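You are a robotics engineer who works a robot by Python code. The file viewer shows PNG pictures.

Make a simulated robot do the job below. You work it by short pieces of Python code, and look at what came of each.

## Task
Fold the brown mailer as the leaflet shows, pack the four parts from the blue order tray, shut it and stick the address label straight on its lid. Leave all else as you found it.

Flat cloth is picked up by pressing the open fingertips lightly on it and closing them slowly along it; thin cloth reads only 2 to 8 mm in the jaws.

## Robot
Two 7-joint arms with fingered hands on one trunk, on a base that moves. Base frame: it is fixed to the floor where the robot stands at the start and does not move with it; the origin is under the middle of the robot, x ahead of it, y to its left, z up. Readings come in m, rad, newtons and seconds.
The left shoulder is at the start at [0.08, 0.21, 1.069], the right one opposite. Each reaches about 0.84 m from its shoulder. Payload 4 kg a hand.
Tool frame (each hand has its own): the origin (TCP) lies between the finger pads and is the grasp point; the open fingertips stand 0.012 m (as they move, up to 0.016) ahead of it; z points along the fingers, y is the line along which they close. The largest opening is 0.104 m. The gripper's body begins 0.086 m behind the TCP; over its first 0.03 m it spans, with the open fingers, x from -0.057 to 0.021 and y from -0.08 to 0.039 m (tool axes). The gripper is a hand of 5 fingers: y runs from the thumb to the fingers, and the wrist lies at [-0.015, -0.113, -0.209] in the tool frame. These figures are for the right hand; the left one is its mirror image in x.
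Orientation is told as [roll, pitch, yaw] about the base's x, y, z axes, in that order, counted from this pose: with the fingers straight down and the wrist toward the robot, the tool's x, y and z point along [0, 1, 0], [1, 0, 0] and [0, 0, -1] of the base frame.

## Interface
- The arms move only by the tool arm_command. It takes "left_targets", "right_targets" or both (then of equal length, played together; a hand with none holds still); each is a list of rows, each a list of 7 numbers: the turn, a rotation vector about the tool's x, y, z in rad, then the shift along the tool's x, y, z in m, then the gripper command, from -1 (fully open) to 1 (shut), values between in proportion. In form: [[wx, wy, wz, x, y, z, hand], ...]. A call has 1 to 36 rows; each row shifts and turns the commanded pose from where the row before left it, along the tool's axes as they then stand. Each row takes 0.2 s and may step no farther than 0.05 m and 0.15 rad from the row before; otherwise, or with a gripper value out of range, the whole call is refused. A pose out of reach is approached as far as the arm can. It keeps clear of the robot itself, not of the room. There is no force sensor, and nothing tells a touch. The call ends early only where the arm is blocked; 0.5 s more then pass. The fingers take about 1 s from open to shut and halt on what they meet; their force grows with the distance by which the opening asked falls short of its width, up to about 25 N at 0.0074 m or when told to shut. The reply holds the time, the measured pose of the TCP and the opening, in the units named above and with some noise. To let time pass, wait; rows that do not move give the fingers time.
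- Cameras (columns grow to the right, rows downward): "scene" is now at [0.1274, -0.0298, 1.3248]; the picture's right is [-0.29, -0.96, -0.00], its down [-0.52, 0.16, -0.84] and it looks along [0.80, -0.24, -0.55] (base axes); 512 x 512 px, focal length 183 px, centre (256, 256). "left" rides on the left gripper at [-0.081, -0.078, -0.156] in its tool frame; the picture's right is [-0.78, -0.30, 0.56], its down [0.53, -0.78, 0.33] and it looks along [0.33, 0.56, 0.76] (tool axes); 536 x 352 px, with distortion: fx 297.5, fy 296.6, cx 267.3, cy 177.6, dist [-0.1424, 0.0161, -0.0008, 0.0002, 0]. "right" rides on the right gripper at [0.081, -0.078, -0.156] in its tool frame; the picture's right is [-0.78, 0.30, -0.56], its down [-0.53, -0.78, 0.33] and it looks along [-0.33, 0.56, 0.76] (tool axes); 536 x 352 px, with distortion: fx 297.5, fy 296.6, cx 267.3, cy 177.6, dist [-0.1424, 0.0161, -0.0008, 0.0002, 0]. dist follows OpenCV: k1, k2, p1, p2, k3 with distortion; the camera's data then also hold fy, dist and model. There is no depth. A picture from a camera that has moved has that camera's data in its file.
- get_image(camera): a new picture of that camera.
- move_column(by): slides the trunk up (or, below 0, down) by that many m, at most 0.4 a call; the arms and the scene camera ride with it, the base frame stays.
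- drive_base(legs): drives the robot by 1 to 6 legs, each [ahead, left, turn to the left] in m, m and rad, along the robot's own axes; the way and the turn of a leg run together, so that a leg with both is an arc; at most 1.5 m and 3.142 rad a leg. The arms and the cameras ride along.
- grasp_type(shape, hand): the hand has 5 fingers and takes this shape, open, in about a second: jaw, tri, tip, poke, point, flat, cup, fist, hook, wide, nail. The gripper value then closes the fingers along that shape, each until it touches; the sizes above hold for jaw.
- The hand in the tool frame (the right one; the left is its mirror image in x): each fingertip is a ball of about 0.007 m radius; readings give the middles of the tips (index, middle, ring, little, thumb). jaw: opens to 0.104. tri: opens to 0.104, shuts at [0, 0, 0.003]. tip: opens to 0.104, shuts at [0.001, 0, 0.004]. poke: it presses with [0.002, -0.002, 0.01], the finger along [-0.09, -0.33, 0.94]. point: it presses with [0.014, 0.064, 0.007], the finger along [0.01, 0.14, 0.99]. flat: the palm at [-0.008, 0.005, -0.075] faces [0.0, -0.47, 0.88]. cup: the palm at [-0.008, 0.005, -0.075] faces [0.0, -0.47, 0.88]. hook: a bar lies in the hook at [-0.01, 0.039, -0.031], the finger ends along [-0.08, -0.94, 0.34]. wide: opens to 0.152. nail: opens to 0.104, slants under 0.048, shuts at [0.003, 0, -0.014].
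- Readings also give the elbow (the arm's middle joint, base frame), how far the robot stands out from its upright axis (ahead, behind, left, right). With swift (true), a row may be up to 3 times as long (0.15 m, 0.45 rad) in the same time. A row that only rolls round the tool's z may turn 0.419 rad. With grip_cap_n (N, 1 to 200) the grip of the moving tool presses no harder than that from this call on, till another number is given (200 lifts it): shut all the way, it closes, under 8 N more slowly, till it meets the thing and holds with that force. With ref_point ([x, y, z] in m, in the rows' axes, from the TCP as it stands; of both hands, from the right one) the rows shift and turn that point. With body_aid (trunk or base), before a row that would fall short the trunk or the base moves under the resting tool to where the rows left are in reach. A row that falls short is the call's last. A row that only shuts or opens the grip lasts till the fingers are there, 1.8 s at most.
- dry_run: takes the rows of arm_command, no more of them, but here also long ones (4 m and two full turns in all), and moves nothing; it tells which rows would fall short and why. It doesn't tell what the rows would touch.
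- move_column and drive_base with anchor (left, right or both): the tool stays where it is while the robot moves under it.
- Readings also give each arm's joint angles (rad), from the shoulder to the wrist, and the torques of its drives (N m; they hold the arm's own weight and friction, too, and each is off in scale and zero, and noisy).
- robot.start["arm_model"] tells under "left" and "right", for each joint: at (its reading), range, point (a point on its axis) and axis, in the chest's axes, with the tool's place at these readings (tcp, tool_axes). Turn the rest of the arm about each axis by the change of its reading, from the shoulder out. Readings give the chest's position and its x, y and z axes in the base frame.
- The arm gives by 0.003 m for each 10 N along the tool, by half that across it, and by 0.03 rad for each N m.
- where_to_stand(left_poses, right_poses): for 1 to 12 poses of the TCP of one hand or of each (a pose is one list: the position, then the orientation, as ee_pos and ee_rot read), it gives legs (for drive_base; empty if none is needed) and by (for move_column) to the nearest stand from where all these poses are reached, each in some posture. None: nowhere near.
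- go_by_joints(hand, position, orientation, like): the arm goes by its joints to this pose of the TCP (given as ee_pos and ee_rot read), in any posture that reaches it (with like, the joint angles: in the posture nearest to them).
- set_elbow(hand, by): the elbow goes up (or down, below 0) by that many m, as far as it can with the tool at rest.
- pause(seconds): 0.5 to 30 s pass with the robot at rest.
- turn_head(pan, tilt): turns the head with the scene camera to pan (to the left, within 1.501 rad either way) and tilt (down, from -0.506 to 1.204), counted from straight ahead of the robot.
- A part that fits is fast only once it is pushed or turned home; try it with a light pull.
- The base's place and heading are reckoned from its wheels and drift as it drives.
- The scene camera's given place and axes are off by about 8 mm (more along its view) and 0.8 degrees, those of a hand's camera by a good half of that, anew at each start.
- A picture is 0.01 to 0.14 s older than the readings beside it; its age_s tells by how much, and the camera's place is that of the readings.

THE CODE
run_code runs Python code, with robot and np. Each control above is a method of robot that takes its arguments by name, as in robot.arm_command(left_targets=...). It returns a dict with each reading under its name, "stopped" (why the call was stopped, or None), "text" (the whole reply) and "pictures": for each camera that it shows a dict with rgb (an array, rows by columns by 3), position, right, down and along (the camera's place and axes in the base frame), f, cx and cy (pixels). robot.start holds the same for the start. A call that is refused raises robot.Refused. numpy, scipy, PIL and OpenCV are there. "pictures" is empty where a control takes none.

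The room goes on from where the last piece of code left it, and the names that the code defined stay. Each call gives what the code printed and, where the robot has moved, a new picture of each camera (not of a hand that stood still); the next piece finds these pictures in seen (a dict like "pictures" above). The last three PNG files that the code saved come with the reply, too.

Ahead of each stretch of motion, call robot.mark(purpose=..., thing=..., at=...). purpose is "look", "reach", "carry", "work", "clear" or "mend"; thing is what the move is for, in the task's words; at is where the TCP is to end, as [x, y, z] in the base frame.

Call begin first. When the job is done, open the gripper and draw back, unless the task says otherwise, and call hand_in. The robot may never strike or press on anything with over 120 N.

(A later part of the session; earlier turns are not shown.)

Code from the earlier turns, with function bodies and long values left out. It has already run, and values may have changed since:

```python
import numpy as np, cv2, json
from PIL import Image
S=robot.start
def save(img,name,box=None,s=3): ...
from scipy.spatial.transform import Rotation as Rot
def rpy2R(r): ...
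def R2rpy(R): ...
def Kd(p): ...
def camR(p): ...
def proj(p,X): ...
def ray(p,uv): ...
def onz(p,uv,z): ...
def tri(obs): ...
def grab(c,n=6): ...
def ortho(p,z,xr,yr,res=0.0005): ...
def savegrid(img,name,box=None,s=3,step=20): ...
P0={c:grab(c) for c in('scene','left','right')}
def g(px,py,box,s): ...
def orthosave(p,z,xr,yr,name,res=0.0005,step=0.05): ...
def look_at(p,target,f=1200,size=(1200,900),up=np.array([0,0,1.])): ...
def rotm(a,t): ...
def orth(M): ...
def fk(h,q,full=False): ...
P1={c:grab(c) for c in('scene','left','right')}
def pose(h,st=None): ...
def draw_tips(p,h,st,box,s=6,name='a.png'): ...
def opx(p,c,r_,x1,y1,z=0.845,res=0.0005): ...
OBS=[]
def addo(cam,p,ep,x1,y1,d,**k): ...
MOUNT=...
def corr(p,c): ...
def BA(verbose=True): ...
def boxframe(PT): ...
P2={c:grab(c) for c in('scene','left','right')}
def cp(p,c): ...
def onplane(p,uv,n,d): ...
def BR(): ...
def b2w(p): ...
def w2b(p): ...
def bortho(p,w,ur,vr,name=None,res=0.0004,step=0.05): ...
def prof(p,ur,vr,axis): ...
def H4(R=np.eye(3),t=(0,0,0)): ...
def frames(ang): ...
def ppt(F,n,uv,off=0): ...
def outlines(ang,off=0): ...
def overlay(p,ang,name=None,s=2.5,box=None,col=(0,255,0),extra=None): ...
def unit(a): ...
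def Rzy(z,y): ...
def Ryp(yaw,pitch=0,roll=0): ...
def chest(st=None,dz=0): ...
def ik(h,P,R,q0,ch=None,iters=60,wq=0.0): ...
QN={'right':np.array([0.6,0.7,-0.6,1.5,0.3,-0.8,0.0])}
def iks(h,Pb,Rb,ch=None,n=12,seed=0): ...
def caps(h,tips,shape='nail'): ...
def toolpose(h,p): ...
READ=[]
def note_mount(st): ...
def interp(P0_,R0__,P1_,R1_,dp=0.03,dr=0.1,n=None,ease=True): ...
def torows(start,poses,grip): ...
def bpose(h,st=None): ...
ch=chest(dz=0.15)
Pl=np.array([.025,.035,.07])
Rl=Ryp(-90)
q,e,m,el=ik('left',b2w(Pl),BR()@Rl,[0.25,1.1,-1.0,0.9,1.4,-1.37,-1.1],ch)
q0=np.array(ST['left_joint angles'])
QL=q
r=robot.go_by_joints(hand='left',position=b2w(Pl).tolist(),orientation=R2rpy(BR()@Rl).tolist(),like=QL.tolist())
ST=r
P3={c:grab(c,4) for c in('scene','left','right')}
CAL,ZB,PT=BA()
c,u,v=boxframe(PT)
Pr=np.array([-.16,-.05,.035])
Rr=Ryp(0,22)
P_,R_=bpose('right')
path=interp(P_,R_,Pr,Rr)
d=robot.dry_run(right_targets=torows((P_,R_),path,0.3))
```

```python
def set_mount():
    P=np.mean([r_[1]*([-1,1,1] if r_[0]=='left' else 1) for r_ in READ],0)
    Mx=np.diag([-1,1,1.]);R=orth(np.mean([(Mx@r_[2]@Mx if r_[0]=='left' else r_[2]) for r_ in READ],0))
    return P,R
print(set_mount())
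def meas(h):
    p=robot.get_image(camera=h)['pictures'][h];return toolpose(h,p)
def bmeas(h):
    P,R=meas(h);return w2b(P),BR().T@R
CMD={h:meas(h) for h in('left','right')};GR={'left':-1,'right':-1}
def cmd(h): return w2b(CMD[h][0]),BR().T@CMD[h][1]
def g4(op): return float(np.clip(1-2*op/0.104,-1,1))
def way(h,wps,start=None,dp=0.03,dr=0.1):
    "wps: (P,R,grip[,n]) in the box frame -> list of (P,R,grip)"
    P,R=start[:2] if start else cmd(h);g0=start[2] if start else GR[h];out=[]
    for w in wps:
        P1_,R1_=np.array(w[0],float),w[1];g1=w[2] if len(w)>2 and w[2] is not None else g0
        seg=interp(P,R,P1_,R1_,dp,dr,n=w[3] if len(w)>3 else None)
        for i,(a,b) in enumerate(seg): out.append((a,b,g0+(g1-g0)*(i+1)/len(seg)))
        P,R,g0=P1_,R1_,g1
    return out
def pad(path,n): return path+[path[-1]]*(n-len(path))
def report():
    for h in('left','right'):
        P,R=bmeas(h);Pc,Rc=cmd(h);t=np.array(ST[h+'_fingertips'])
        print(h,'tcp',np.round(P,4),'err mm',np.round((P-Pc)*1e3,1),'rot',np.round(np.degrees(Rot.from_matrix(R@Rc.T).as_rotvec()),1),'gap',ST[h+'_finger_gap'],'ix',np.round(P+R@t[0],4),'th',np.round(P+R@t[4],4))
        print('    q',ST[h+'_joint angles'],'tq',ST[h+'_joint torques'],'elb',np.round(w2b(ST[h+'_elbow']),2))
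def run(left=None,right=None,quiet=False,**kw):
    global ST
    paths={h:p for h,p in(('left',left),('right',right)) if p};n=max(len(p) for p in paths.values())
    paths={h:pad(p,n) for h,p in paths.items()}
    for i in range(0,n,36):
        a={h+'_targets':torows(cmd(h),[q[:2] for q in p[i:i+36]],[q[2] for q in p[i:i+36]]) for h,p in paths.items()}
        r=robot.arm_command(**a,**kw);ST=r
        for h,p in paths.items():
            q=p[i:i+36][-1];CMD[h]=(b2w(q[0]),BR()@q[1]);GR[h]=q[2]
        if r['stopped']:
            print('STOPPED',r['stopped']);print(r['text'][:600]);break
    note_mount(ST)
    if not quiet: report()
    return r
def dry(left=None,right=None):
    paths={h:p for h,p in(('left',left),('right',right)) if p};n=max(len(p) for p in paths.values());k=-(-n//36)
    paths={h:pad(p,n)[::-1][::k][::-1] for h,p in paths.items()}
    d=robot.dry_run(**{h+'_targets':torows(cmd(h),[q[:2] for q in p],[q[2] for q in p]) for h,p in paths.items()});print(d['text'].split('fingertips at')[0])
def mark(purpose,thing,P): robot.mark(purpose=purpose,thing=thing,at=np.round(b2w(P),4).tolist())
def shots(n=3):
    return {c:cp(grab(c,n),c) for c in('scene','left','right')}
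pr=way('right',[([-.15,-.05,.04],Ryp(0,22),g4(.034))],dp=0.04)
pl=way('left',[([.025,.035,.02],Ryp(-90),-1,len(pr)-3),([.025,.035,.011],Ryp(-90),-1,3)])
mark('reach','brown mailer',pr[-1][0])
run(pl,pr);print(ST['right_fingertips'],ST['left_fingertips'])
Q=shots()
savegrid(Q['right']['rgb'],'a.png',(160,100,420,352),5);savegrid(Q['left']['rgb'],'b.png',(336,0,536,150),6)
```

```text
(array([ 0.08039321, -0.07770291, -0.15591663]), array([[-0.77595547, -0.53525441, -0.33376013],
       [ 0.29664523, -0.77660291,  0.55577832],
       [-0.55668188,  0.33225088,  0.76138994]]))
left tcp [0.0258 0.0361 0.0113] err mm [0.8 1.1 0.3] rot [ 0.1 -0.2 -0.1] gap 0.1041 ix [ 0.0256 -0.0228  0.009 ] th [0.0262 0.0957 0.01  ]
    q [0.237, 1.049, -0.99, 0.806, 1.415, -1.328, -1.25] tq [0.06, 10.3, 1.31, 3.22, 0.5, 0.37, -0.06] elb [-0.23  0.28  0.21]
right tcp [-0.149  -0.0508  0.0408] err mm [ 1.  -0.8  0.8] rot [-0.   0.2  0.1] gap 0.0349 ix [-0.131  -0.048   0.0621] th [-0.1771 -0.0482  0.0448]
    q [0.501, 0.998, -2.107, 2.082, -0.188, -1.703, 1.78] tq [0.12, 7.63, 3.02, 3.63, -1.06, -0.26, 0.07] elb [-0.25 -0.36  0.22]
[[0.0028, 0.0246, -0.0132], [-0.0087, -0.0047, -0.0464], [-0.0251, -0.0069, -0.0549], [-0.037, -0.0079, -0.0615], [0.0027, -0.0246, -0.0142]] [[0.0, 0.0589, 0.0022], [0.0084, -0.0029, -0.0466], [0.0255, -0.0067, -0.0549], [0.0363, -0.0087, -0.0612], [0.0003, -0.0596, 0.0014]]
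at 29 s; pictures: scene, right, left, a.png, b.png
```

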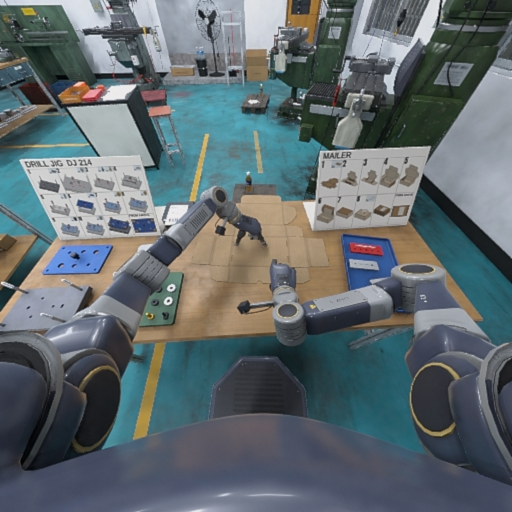

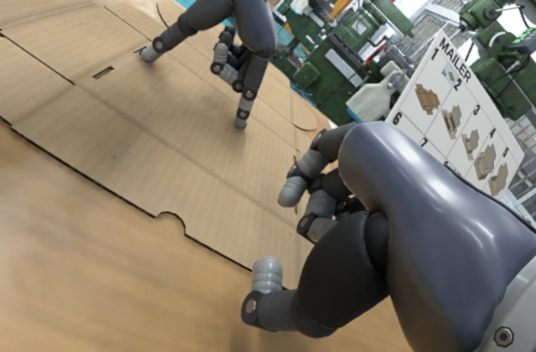

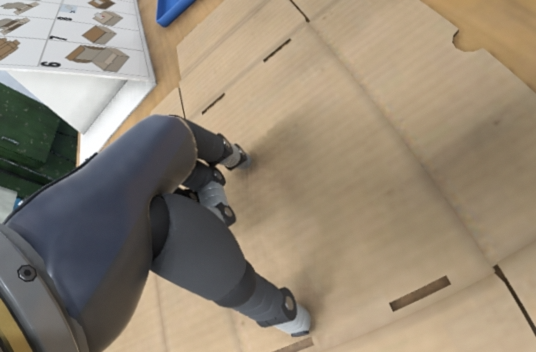

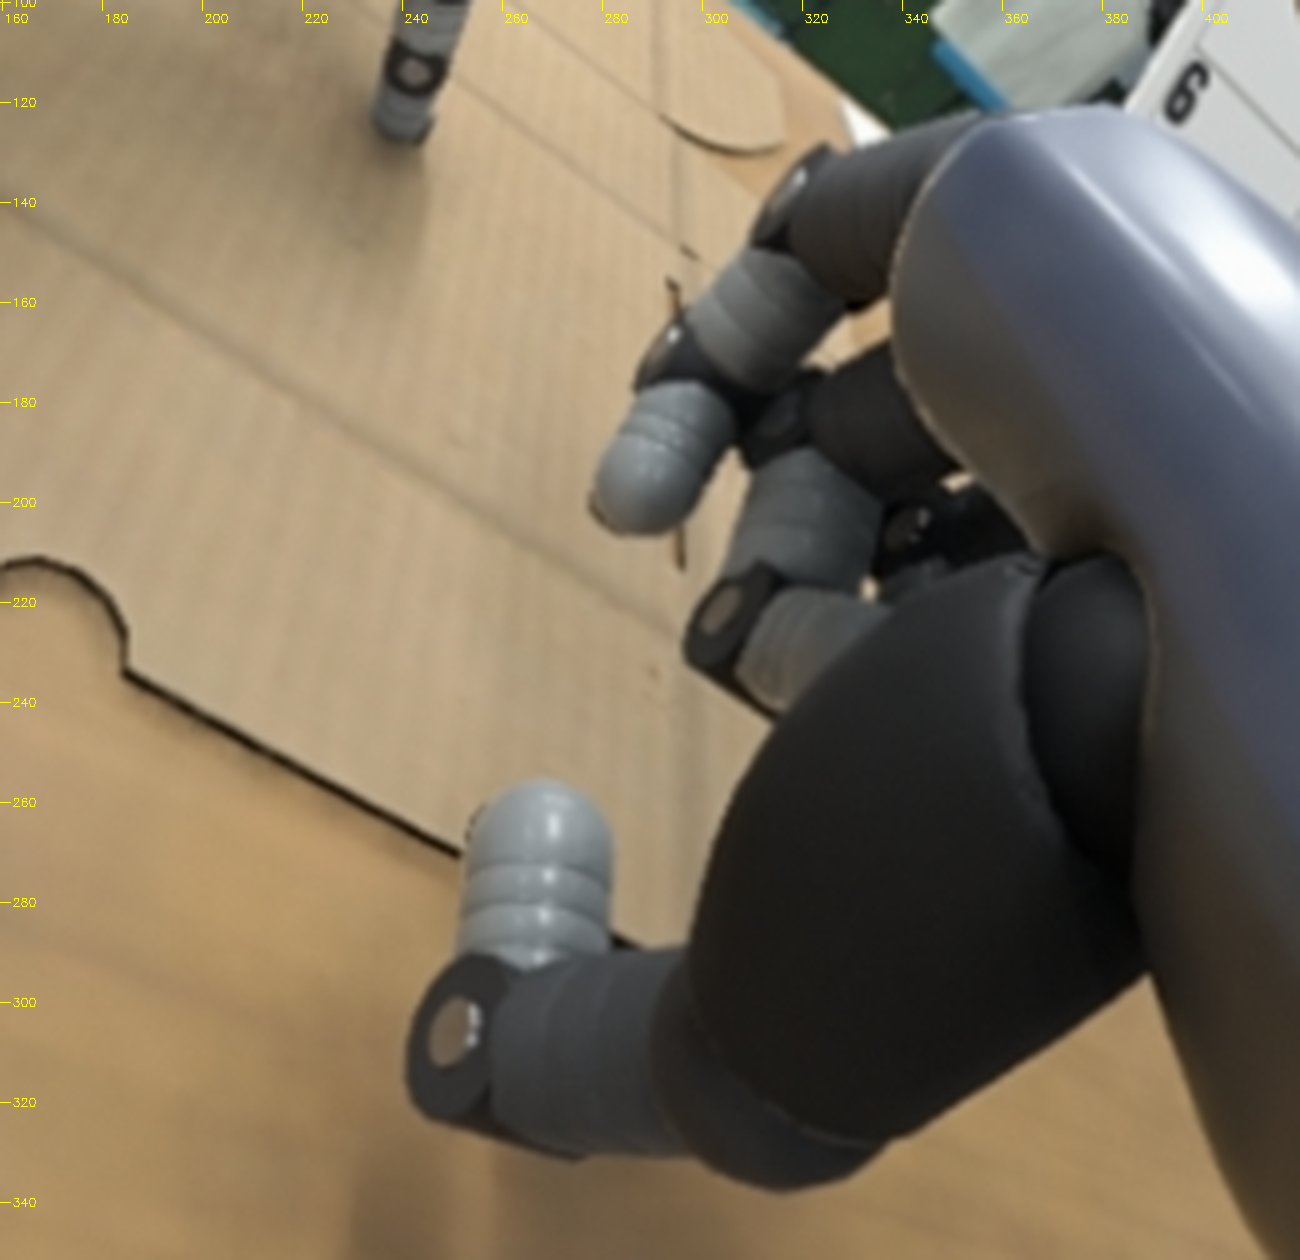

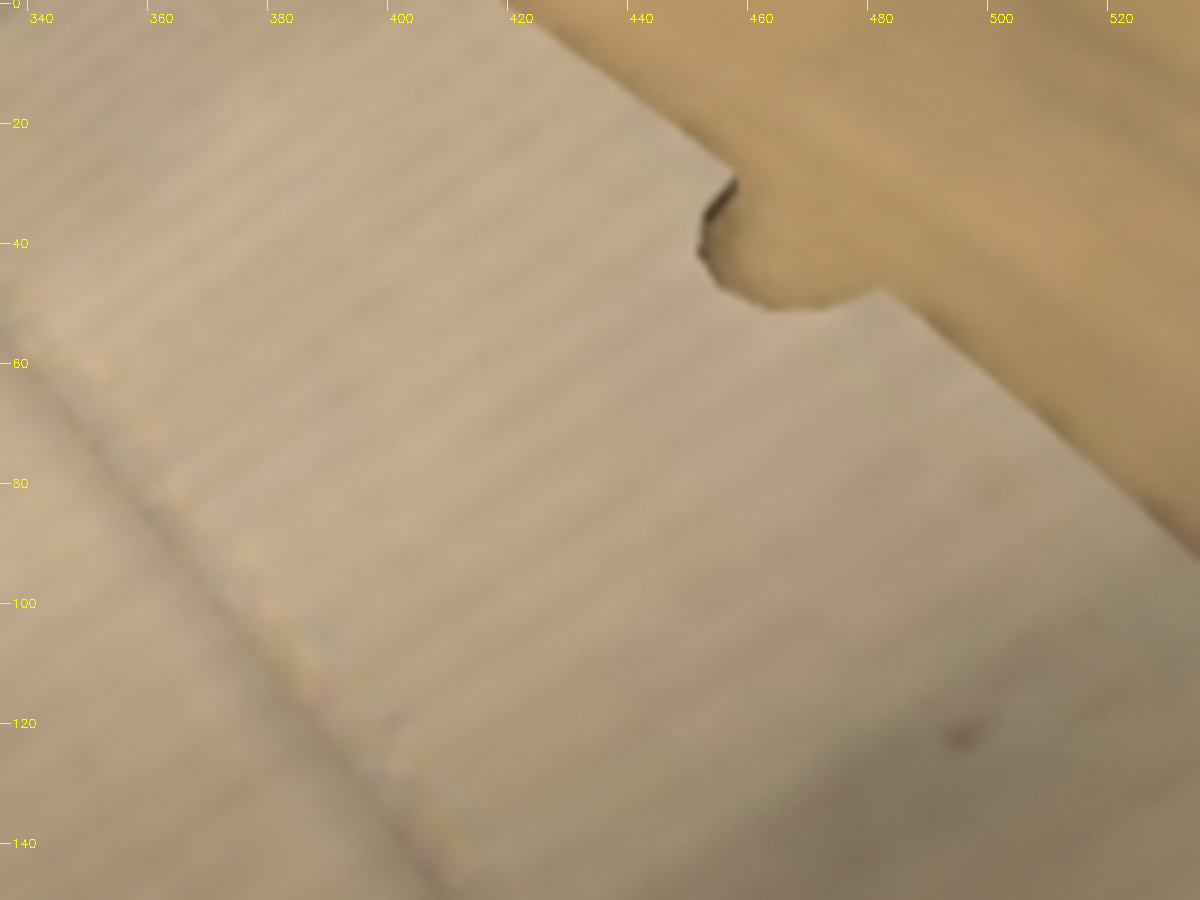

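```python
mr=corr(MOUNT['right'],CAL['right'])
for nm,px,x in [('tIP',(455,1030),.0125),('ttip',(540,845),.0027),('iDIP',(666,350),.011),('iPIP',(787,195),.012),('itip',(645,478),.0028),('tnail',(474,820),.007),('inail',(596,508),.007),('tMCP',(790,1040),.002)]:
    print(nm,np.round(onplane(mr,g(*px,(160,100),5),[1,0,0],x),4))
q=look_at(Q['right'],b2w([.025,.04,.04]),f=2400,size=(1400,900));Image.fromarray(q['rgb']).save('a.png')
overlay(Q['right'],{},'b.png',s=4,box=(0,0,330,300))
# thickness from the dark edge band
p=Q['right'];vs=np.linspace(.02,.06,60)
for lab,(v0,v1) in dict(a=(.015,.06),b=(-.04,-.015)).items():
    vs=np.linspace(v0,v1,80);ws=np.arange(-.004,.008,.0004)
    W,V=np.meshgrid(ws,vs,indexing='ij');uv=proj(p,b2w(np.c_[np.full(W.size,-.146),V.ravel(),W.ravel()])).reshape(*W.shape,2).astype(np.float32)
    y=cv2.remap(p['rgb'],uv[...,0],uv[...,1],cv2.INTER_CUBIC).astype(float).mean((1,2));print(list(zip(np.round(ws*1e3,1).tolist(),np.round(y).tolist())))
```

```text
tIP [ 0.0125 -0.0494 -0.0285]
ttip [ 0.0027 -0.0251 -0.0162]
iDIP [ 0.011   0.0355 -0.024 ]
iPIP [ 0.012   0.0505 -0.0428]
itip [ 0.0028  0.0248 -0.0142]
tnail [ 0.007  -0.0232 -0.0081]
inail [ 0.007   0.0182 -0.0121]
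tMCP [ 0.002  -0.0465 -0.0611]
[(-4.0, 123.0), (-3.6, 121.0), (-3.2, 119.0), (-2.8, 117.0), (-2.4, 115.0), (-2.0, 113.0), (-1.6, 111.0), (-1.2, 106.0), (-0.8, 97.0), (-0.4, 83.0), (0.0, 65.0), (0.4, 45.0), (0.8, 30.0), (1.2, 27.0), (1.6, 38.0), (2.0, 61.0), (2.4, 88.0), (2.8, 114.0), (3.2, 134.0), (3.6, 146.0), (4.0, 150.0), (4.4, 150.0), (4.8, 148.0), (5.2, 147.0), (5.6, 146.0), (6.0, 146.0), (6.4, 146.0), (6.8, 146.0), (7.2, 145.0), (7.6, 145.0)]
[(-4.0, 127.0), (-3.6, 125.0), (-3.2, 123.0), (-2.8, 121.0), (-2.4, 119.0), (-2.0, 116.0), (-1.6, 111.0), (-1.2, 103.0), (-0.8, 90.0), (-0.4, 73.0), (0.0, 53.0), (0.4, 37.0), (0.8, 32.0), (1.2, 41.0), (1.6, 63.0), (2.0, 92.0), (2.4, 120.0), (2.8, 142.0), (3.2, 157.0), (3.6, 164.0), (4.0, 166.0), (4.4, 166.0), (4.8, 164.0), (5.2, 163.0), (5.6, 163.0), (6.0, 163.0), (6.4, 162.0), (6.8, 162.0), (7.2, 162.0), (7.6, 162.0)]
at 29 s; pictures: a.png, b.png
```

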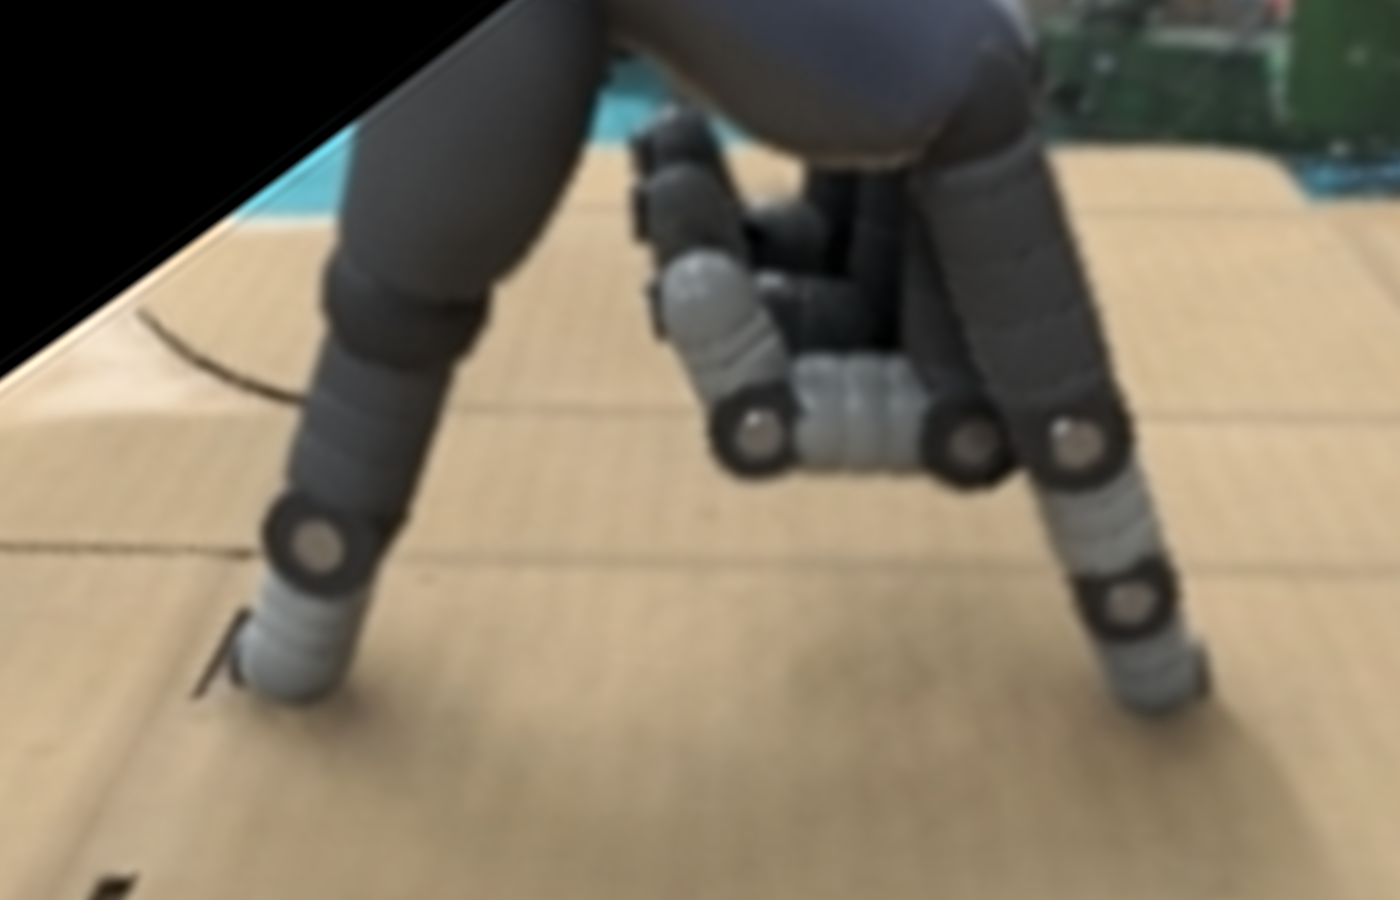

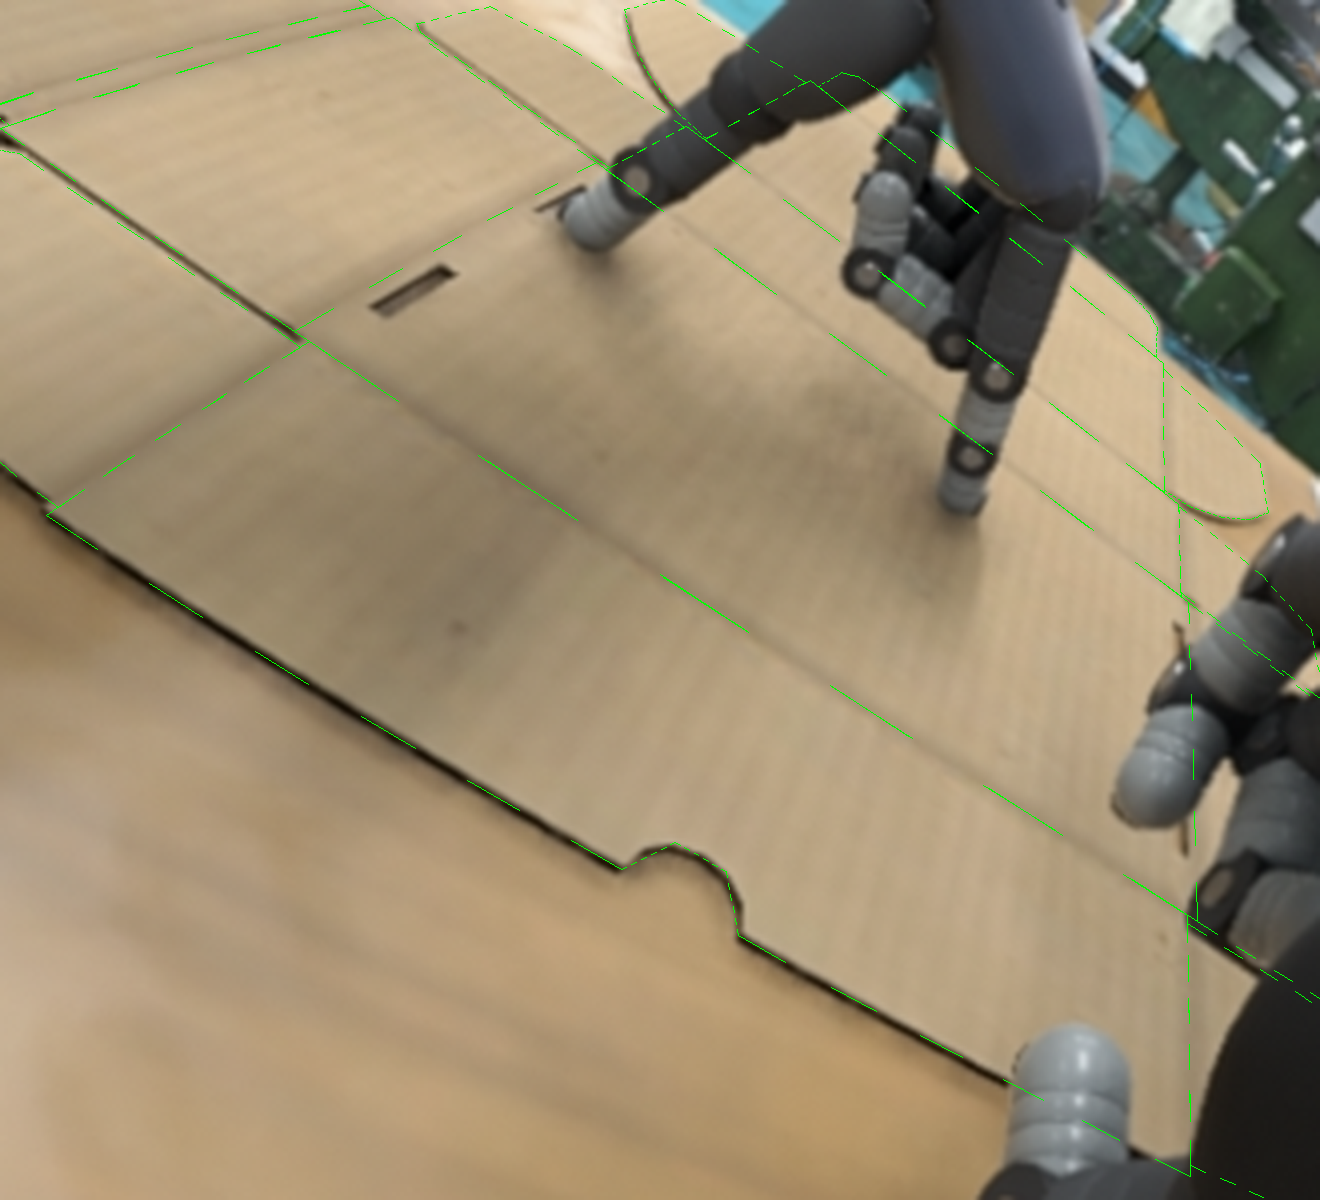

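```python
TN=np.array([.0027,-.0246,-.0145]);IN=np.array([.0028,.0246,-.0135])
def at(p,R,ref,g_=None,n=None): 
    w=(np.array(p,float)-R@ref,R,g_);return w+(n,) if n else w
R=Ryp(0,12)
pr=way('right',[at([-.160,-.05,.016],R,TN),at([-.157,-.05,.0065],R,TN,None,2)])
pl=way('left',[([.025,.035,.0085],Ryp(-90),-1,2)])
mark('reach','front wall of the mailer',pr[-1][0])
run(pl,pr);print(ST['right_fingertips'],ST['left_fingertips'])
Q=shots()
savegrid(Q['right']['rgb'],'a.png',(160,140,380,352),5)
```

```text
left tcp [0.0259 0.0361 0.0102] err mm [0.9 1.1 1.7] rot [-0.  -0.2  0. ] gap 0.0981 ix [ 0.025  -0.0218  0.0079] th [0.0256 0.0962 0.0093]
    q [0.234, 1.047, -0.988, 0.799, 1.414, -1.323, -1.253] tq [-0.56, 9.28, 0.81, 2.38, 0.34, 0.26, -0.11] elb [-0.23  0.28  0.21]
right tcp [-0.131  -0.0519 -0.0017] err mm [-1.1  0.8  0.9] rot [-0.1  0.1  0.1] gap 0.0349 ix [-0.1096 -0.0491  0.0163] th [-0.158  -0.0493  0.0071]
    q [0.546, 0.998, -2.037, 1.95, 0.003, -1.499, 1.705] tq [0.26, 8.0, 2.95, 3.57, -1.03, 0.0, 0.04] elb [-0.26 -0.36  0.21]
[[0.0028, 0.0246, -0.0132], [-0.0087, -0.0047, -0.0464], [-0.0251, -0.0069, -0.0549], [-0.037, -0.0079, -0.0615], [0.0027, -0.0246, -0.0142]] [[-0.001, 0.0579, 0.0023], [0.0084, -0.0029, -0.0466], [0.0255, -0.0067, -0.0549], [0.0363, -0.0087, -0.0612], [-0.0003, -0.0601, 0.0008]]
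at 31 s; pictures: scene, right, left, a.png
```

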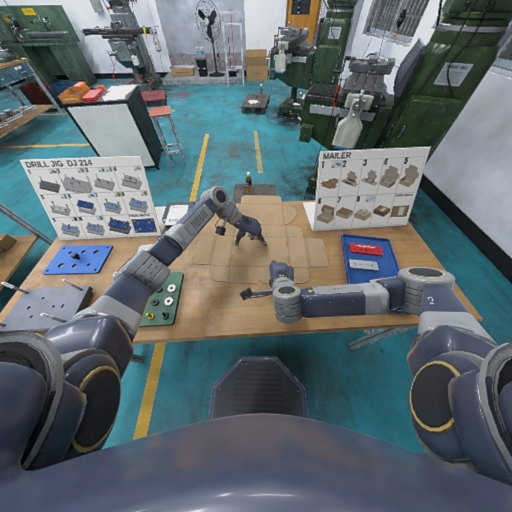

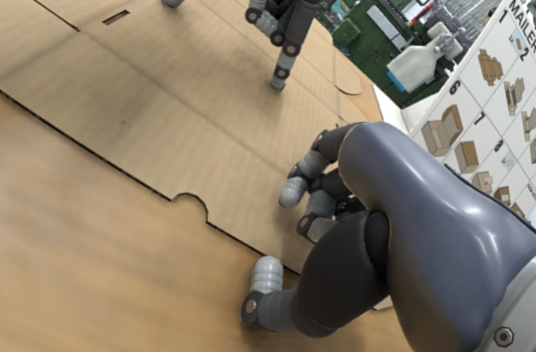

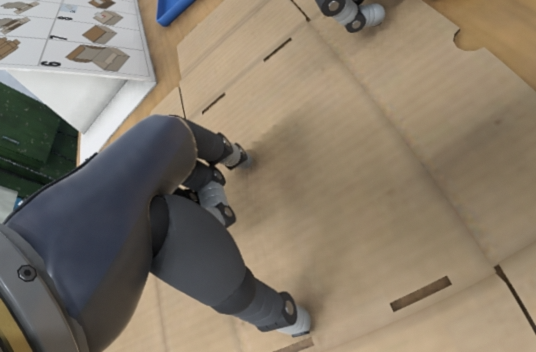

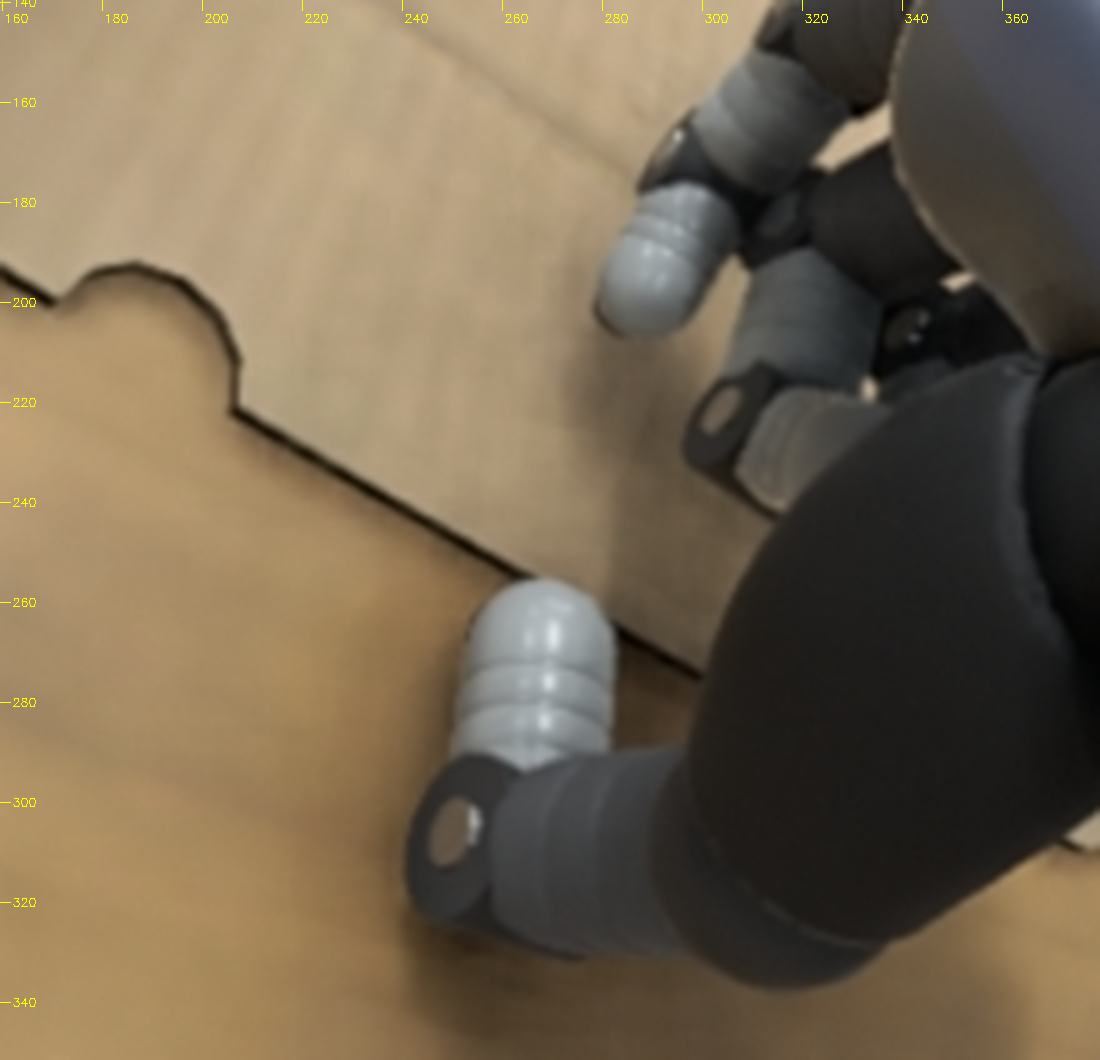

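```python
pr=way('right',[at([-.154,-.05,.004],R,TN,None,2)])
mark('work','front wall of the mailer',pr[-1][0])
Qo=Q
run(None,pr);print(ST['right_fingertips'],ST['left_fingertips'])
Q=shots()
savegrid(Q['right']['rgb'],'a.png',(200,220,340,352),7)
```

```text
left tcp [0.026  0.0354 0.0108] err mm [1.  0.4 2.3] rot [-0.1 -0.3 -0. ] gap 0.0882 ix [ 0.0253 -0.0238  0.0089] th [0.0258 0.0935 0.0094]
    q [0.232, 1.049, -0.99, 0.796, 1.414, -1.325, -1.253] tq [-0.58, 9.04, 0.79, 2.44, 0.34, 0.28, -0.13] elb [-0.23  0.28  0.21]
right tcp [-0.1275 -0.0529 -0.0034] err mm [-0.6 -0.2  1.6] rot [-0.1  0.2  0.2] gap 0.0349 ix [-0.1062 -0.05    0.0145] th [-0.1545 -0.0502  0.0054]
    q [0.552, 1.0, -2.035, 1.941, 0.007, -1.487, 1.702] tq [0.15, 7.77, 3.07, 2.42, -0.74, -0.31, -0.01] elb [-0.26 -0.36  0.21]
[[0.0028, 0.0246, -0.0132], [-0.0087, -0.0047, -0.0464], [-0.0251, -0.0069, -0.0549], [-0.037, -0.0079, -0.0615], [0.0027, -0.0246, -0.0142]] [[-0.0006, 0.0592, 0.002], [0.0084, -0.0029, -0.0466], [0.0255, -0.0067, -0.0549], [0.0363, -0.0087, -0.0612], [-0.0002, -0.0581, 0.0013]]
at 35 s; pictures: scene, left, a.png
```

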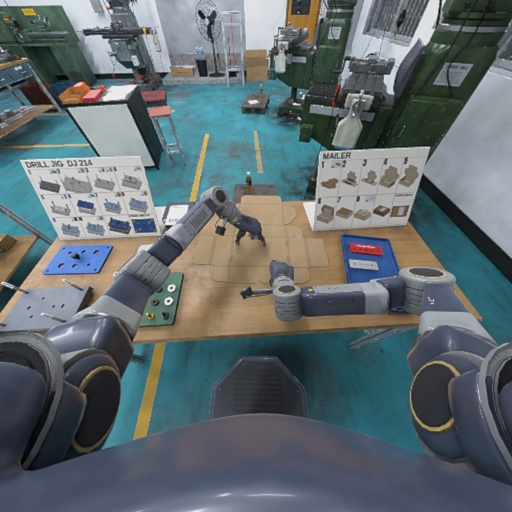

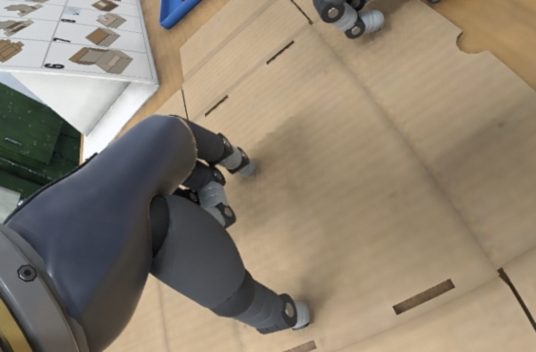

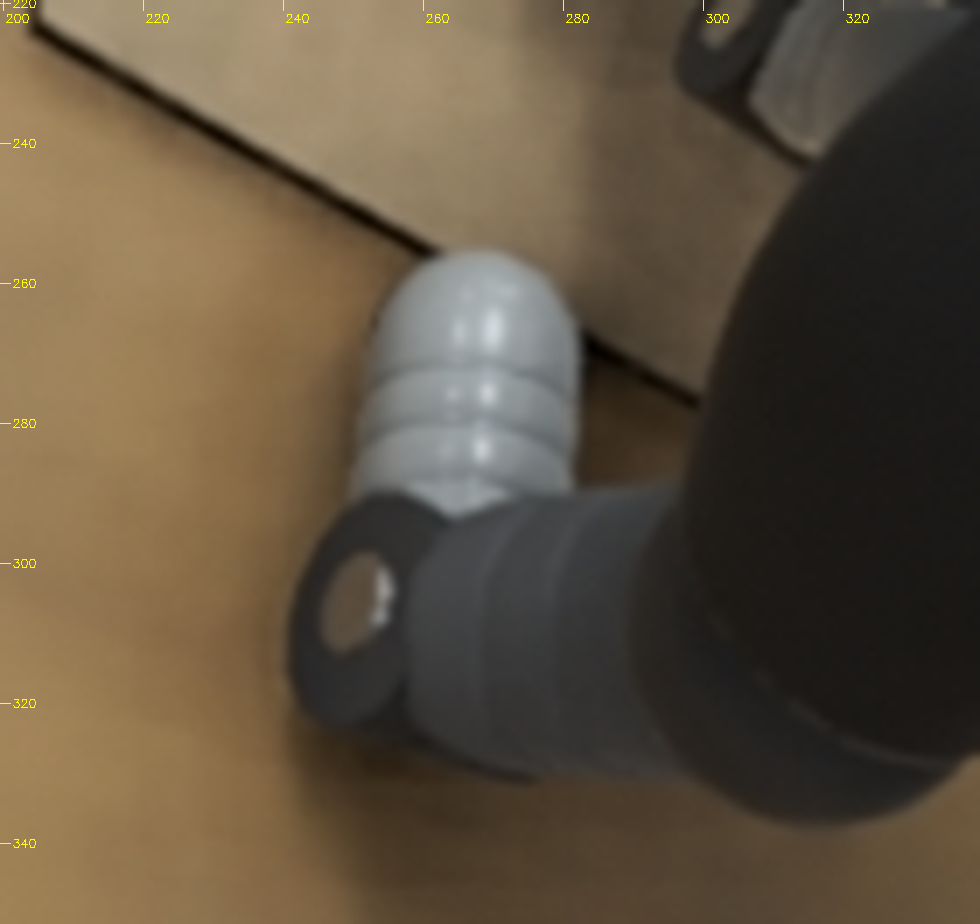

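```python
a=overlay(Qo['left'],{},s=3,box=(180,0,536,352));b=overlay(Q['left'],{},s=3,box=(180,0,536,352))
Image.fromarray(np.hstack([a,b])).resize((1708,845)).save('a.png')
overlay(Q['right'],{},'b.png',s=4,box=(0,0,330,340))
draw_tips(Q['left'],'left',ST,(176,120,336,352),4,'c.png')
print(ST['text'])
```

```text
time: 31.5
left_ee_pos: [0.9161, -0.2313, 0.8609]
left_ee_rot: [0.006, 0.003, -1.695]
left_finger_gap: 0.0882
left_shape: nail
left_fingertips: [[-0.0006, 0.0592, 0.002], [0.0084, -0.0029, -0.0466], [0.0255, -0.0067, -0.0549], [0.0363, -0.0087, -0.0612], [-0.0002, -0.0581, 0.0013]]
left_joint angles: [0.232, 1.049, -0.99, 0.796, 1.414, -1.325, -1.253]
left_joint torques: [-0.58, 9.04, 0.79, 2.44, 0.34, 0.28, -0.13]
left_elbow: [0.6885, 0.0419, 1.0623]
right_ee_pos: [0.7504, -0.3008, 0.8488]
right_ee_rot: [-0.004, -0.207, -0.118]
right_finger_gap: 0.0349
right_shape: nail
right_fingertips: [[0.0028, 0.0246, -0.0132], [-0.0087, -0.0047, -0.0464], [-0.0251, -0.0069, -0.0549], [-0.037, -0.0079, -0.0615], [0.0027, -0.0246, -0.0142]]
right_joint angles: [0.552, 1.0, -2.035, 1.941, 0.007, -1.487, 1.702]
right_joint torques: [0.15, 7.77, 3.07, 2.42, -0.74, -0.31, -0.01]
right_elbow: [0.5789, -0.5939, 1.0637]
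right joints allow a turn about the tool's z of: [0.873, -6.283]
trunk travel left (down, up): [-0.594, 0.246]
robot x, y, heading: [0.3333, -0.204, -0.112]
stands out: [0.643, 0.27, 0.36, 0.424]
chest position: [0.3359, -0.2049, 1.2184]
chest axes: [[0.9935, -0.1138, -0.0019], [0.1138, 0.9935, -0.0002], [0.002, -0.0001, 1.0]]
head pan, tilt: [-0.002, 0.949]
at 35 s; pictures: a.png, b.png, c.png
```

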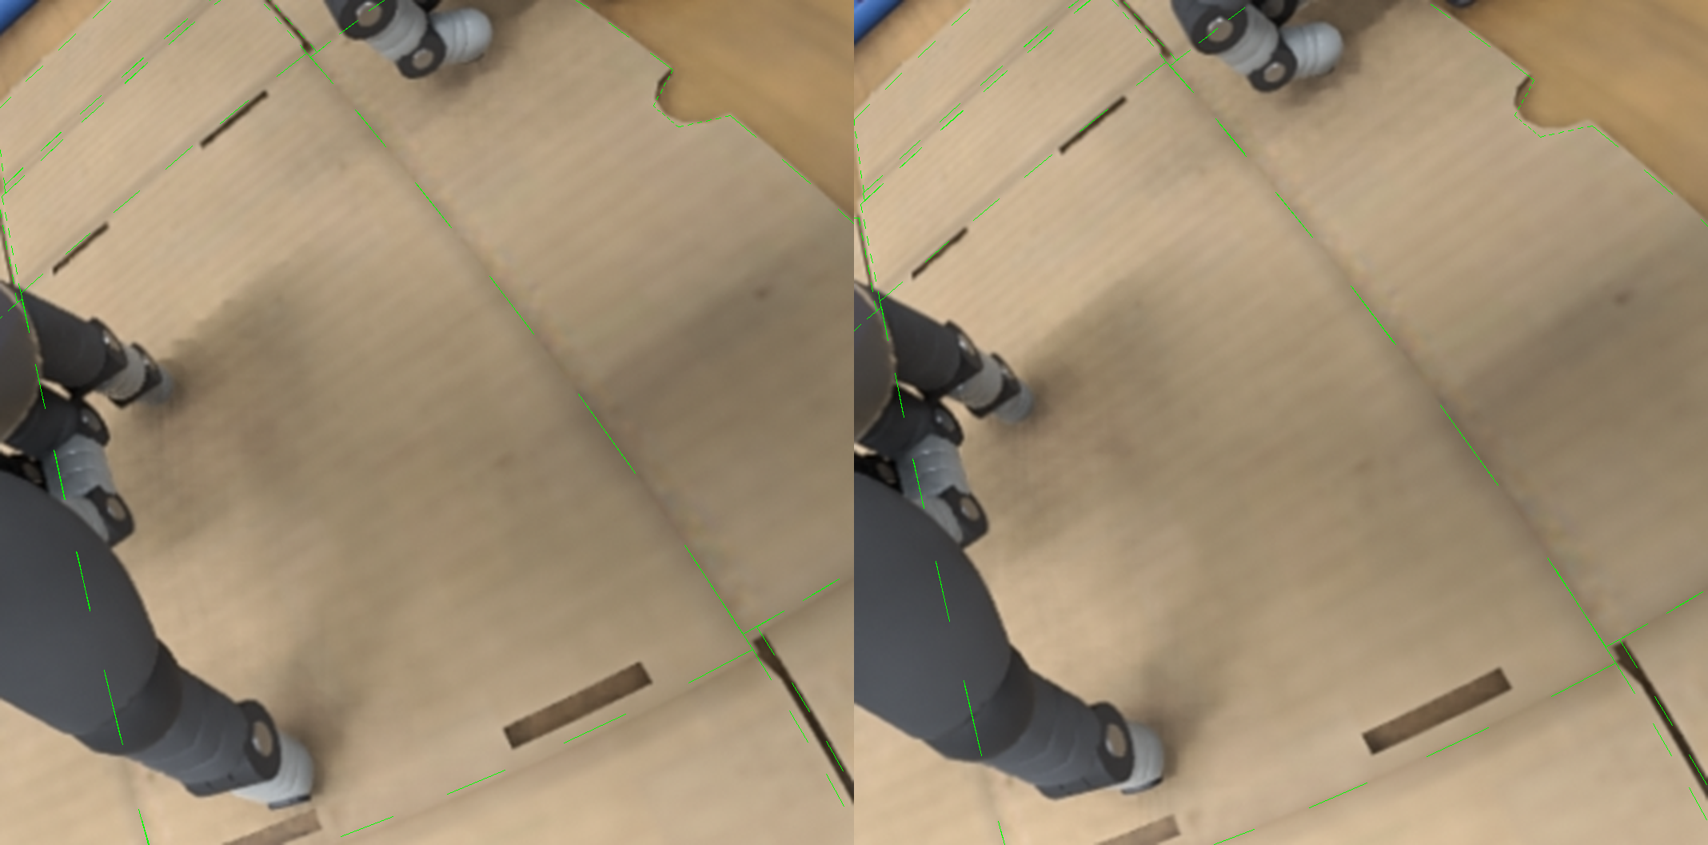

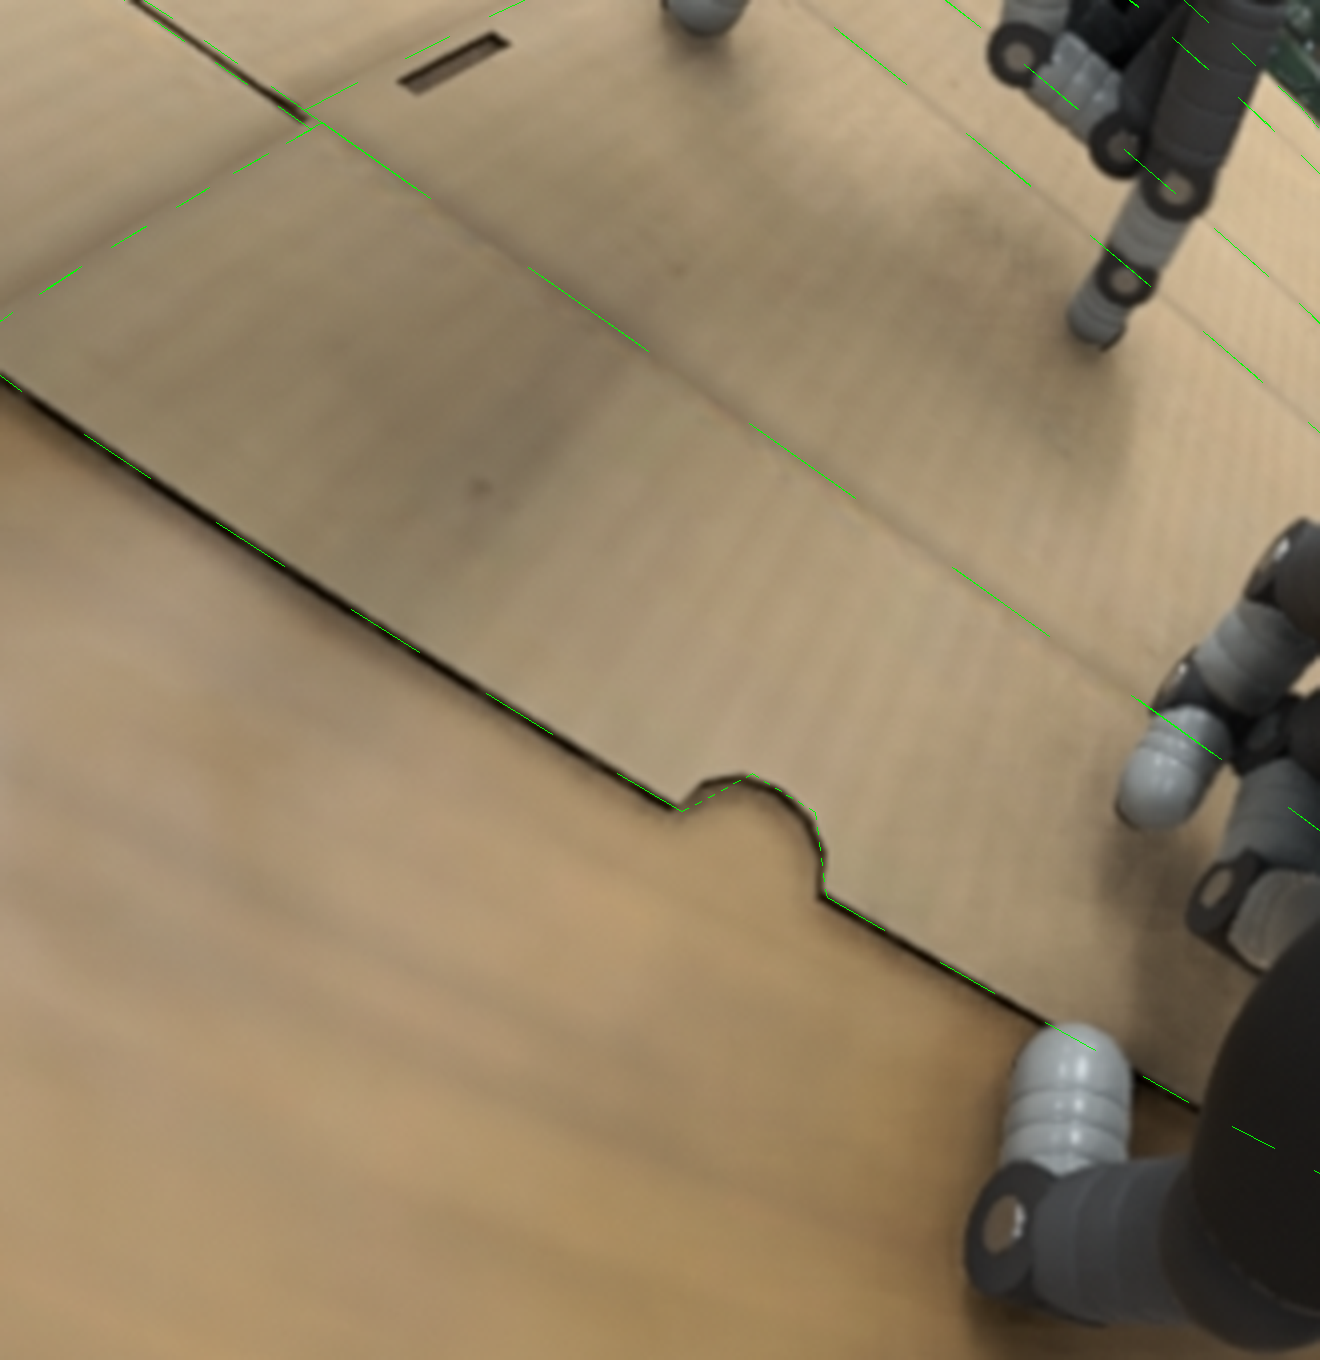

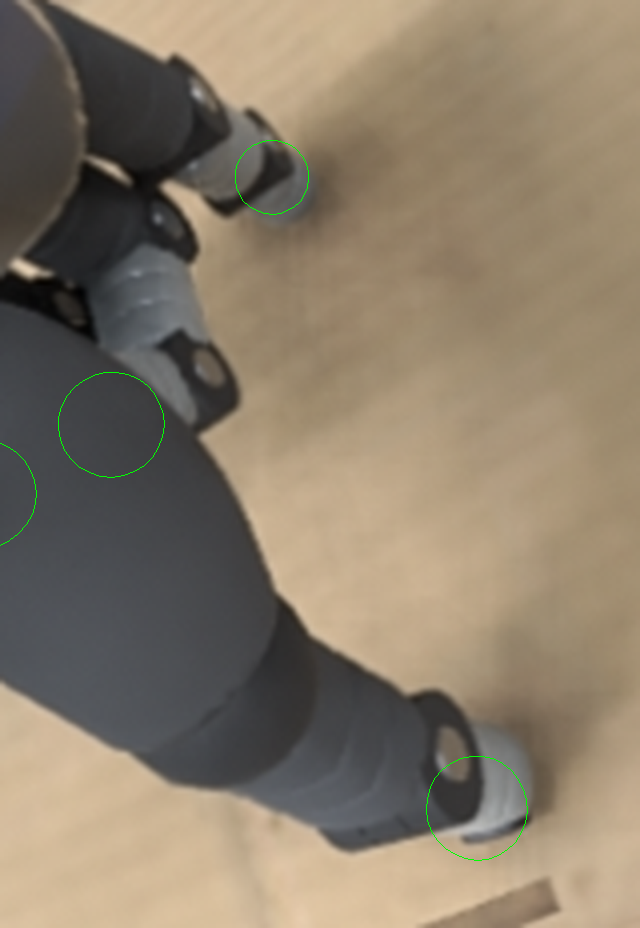

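```python
def arcF(th,r,off=0.0085,v=-.05):
    "ball centre under the front wall folded by th (deg), r from the crease"
    t=np.radians(th);return np.array([-.0746-r*np.cos(t)-off*np.sin(t),v,.0015+r*np.sin(t)-off*np.cos(t)])
pr=way('right',[at([-.150,-.05,.004],R,TN,None,2),at([-.146,-.05,.004],R,TN,None,2),at([-.1445,-.05,.009],R,TN,None,2),at([-.142,-.05,.018],R,TN,None,2)])
pl=way('left',[([.025,.035,.0075],Ryp(-90),-1,1)])
mark('work','front wall of the mailer',pr[-1][0])
run(pl,pr);print(ST['right_fingertips'],ST['left_fingertips'])
Q=shots()
overlay(Q['right'],{},'a.png',s=4,box=(0,0,330,340))
```

```text
left tcp [0.0275 0.035  0.0116] err mm [2.5 0.  4.1] rot [-1.  -0.5  0.1] gap 0.0854 ix [ 0.0275 -0.0152  0.0082] th [0.0266 0.0906 0.0098]
    q [0.234, 1.047, -0.979, 0.794, 1.424, -1.321, -1.264] tq [-0.13, 7.33, -0.82, 1.95, -0.82, -0.32, -0.11] elb [-0.23  0.28  0.21]
right tcp [-0.1153 -0.0511  0.0096] err mm [-0.4  1.6  0.7] rot [-0.2  0.2  0.1] gap 0.0349 ix [-0.0939 -0.0482  0.0275] th [-0.1414 -0.0492  0.0207]
    q [0.545, 1.023, -1.977, 1.939, 0.051, -1.482, 1.656] tq [0.68, 8.16, 3.38, 3.53, -1.06, -0.15, 0.12] elb [-0.26 -0.37  0.22]
[[0.0028, 0.0246, -0.0132], [-0.0087, -0.0047, -0.0464], [-0.0251, -0.0069, -0.0549], [-0.037, -0.0079, -0.0615], [0.0019, -0.0233, -0.0162]] [[-0.0001, 0.0502, 0.0043], [0.0084, -0.0029, -0.0466], [0.0255, -0.0067, -0.0549], [0.0363, -0.0087, -0.0612], [-0.0007, -0.0556, 0.0009]]
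at 40 s; pictures: scene, right, a.png
```

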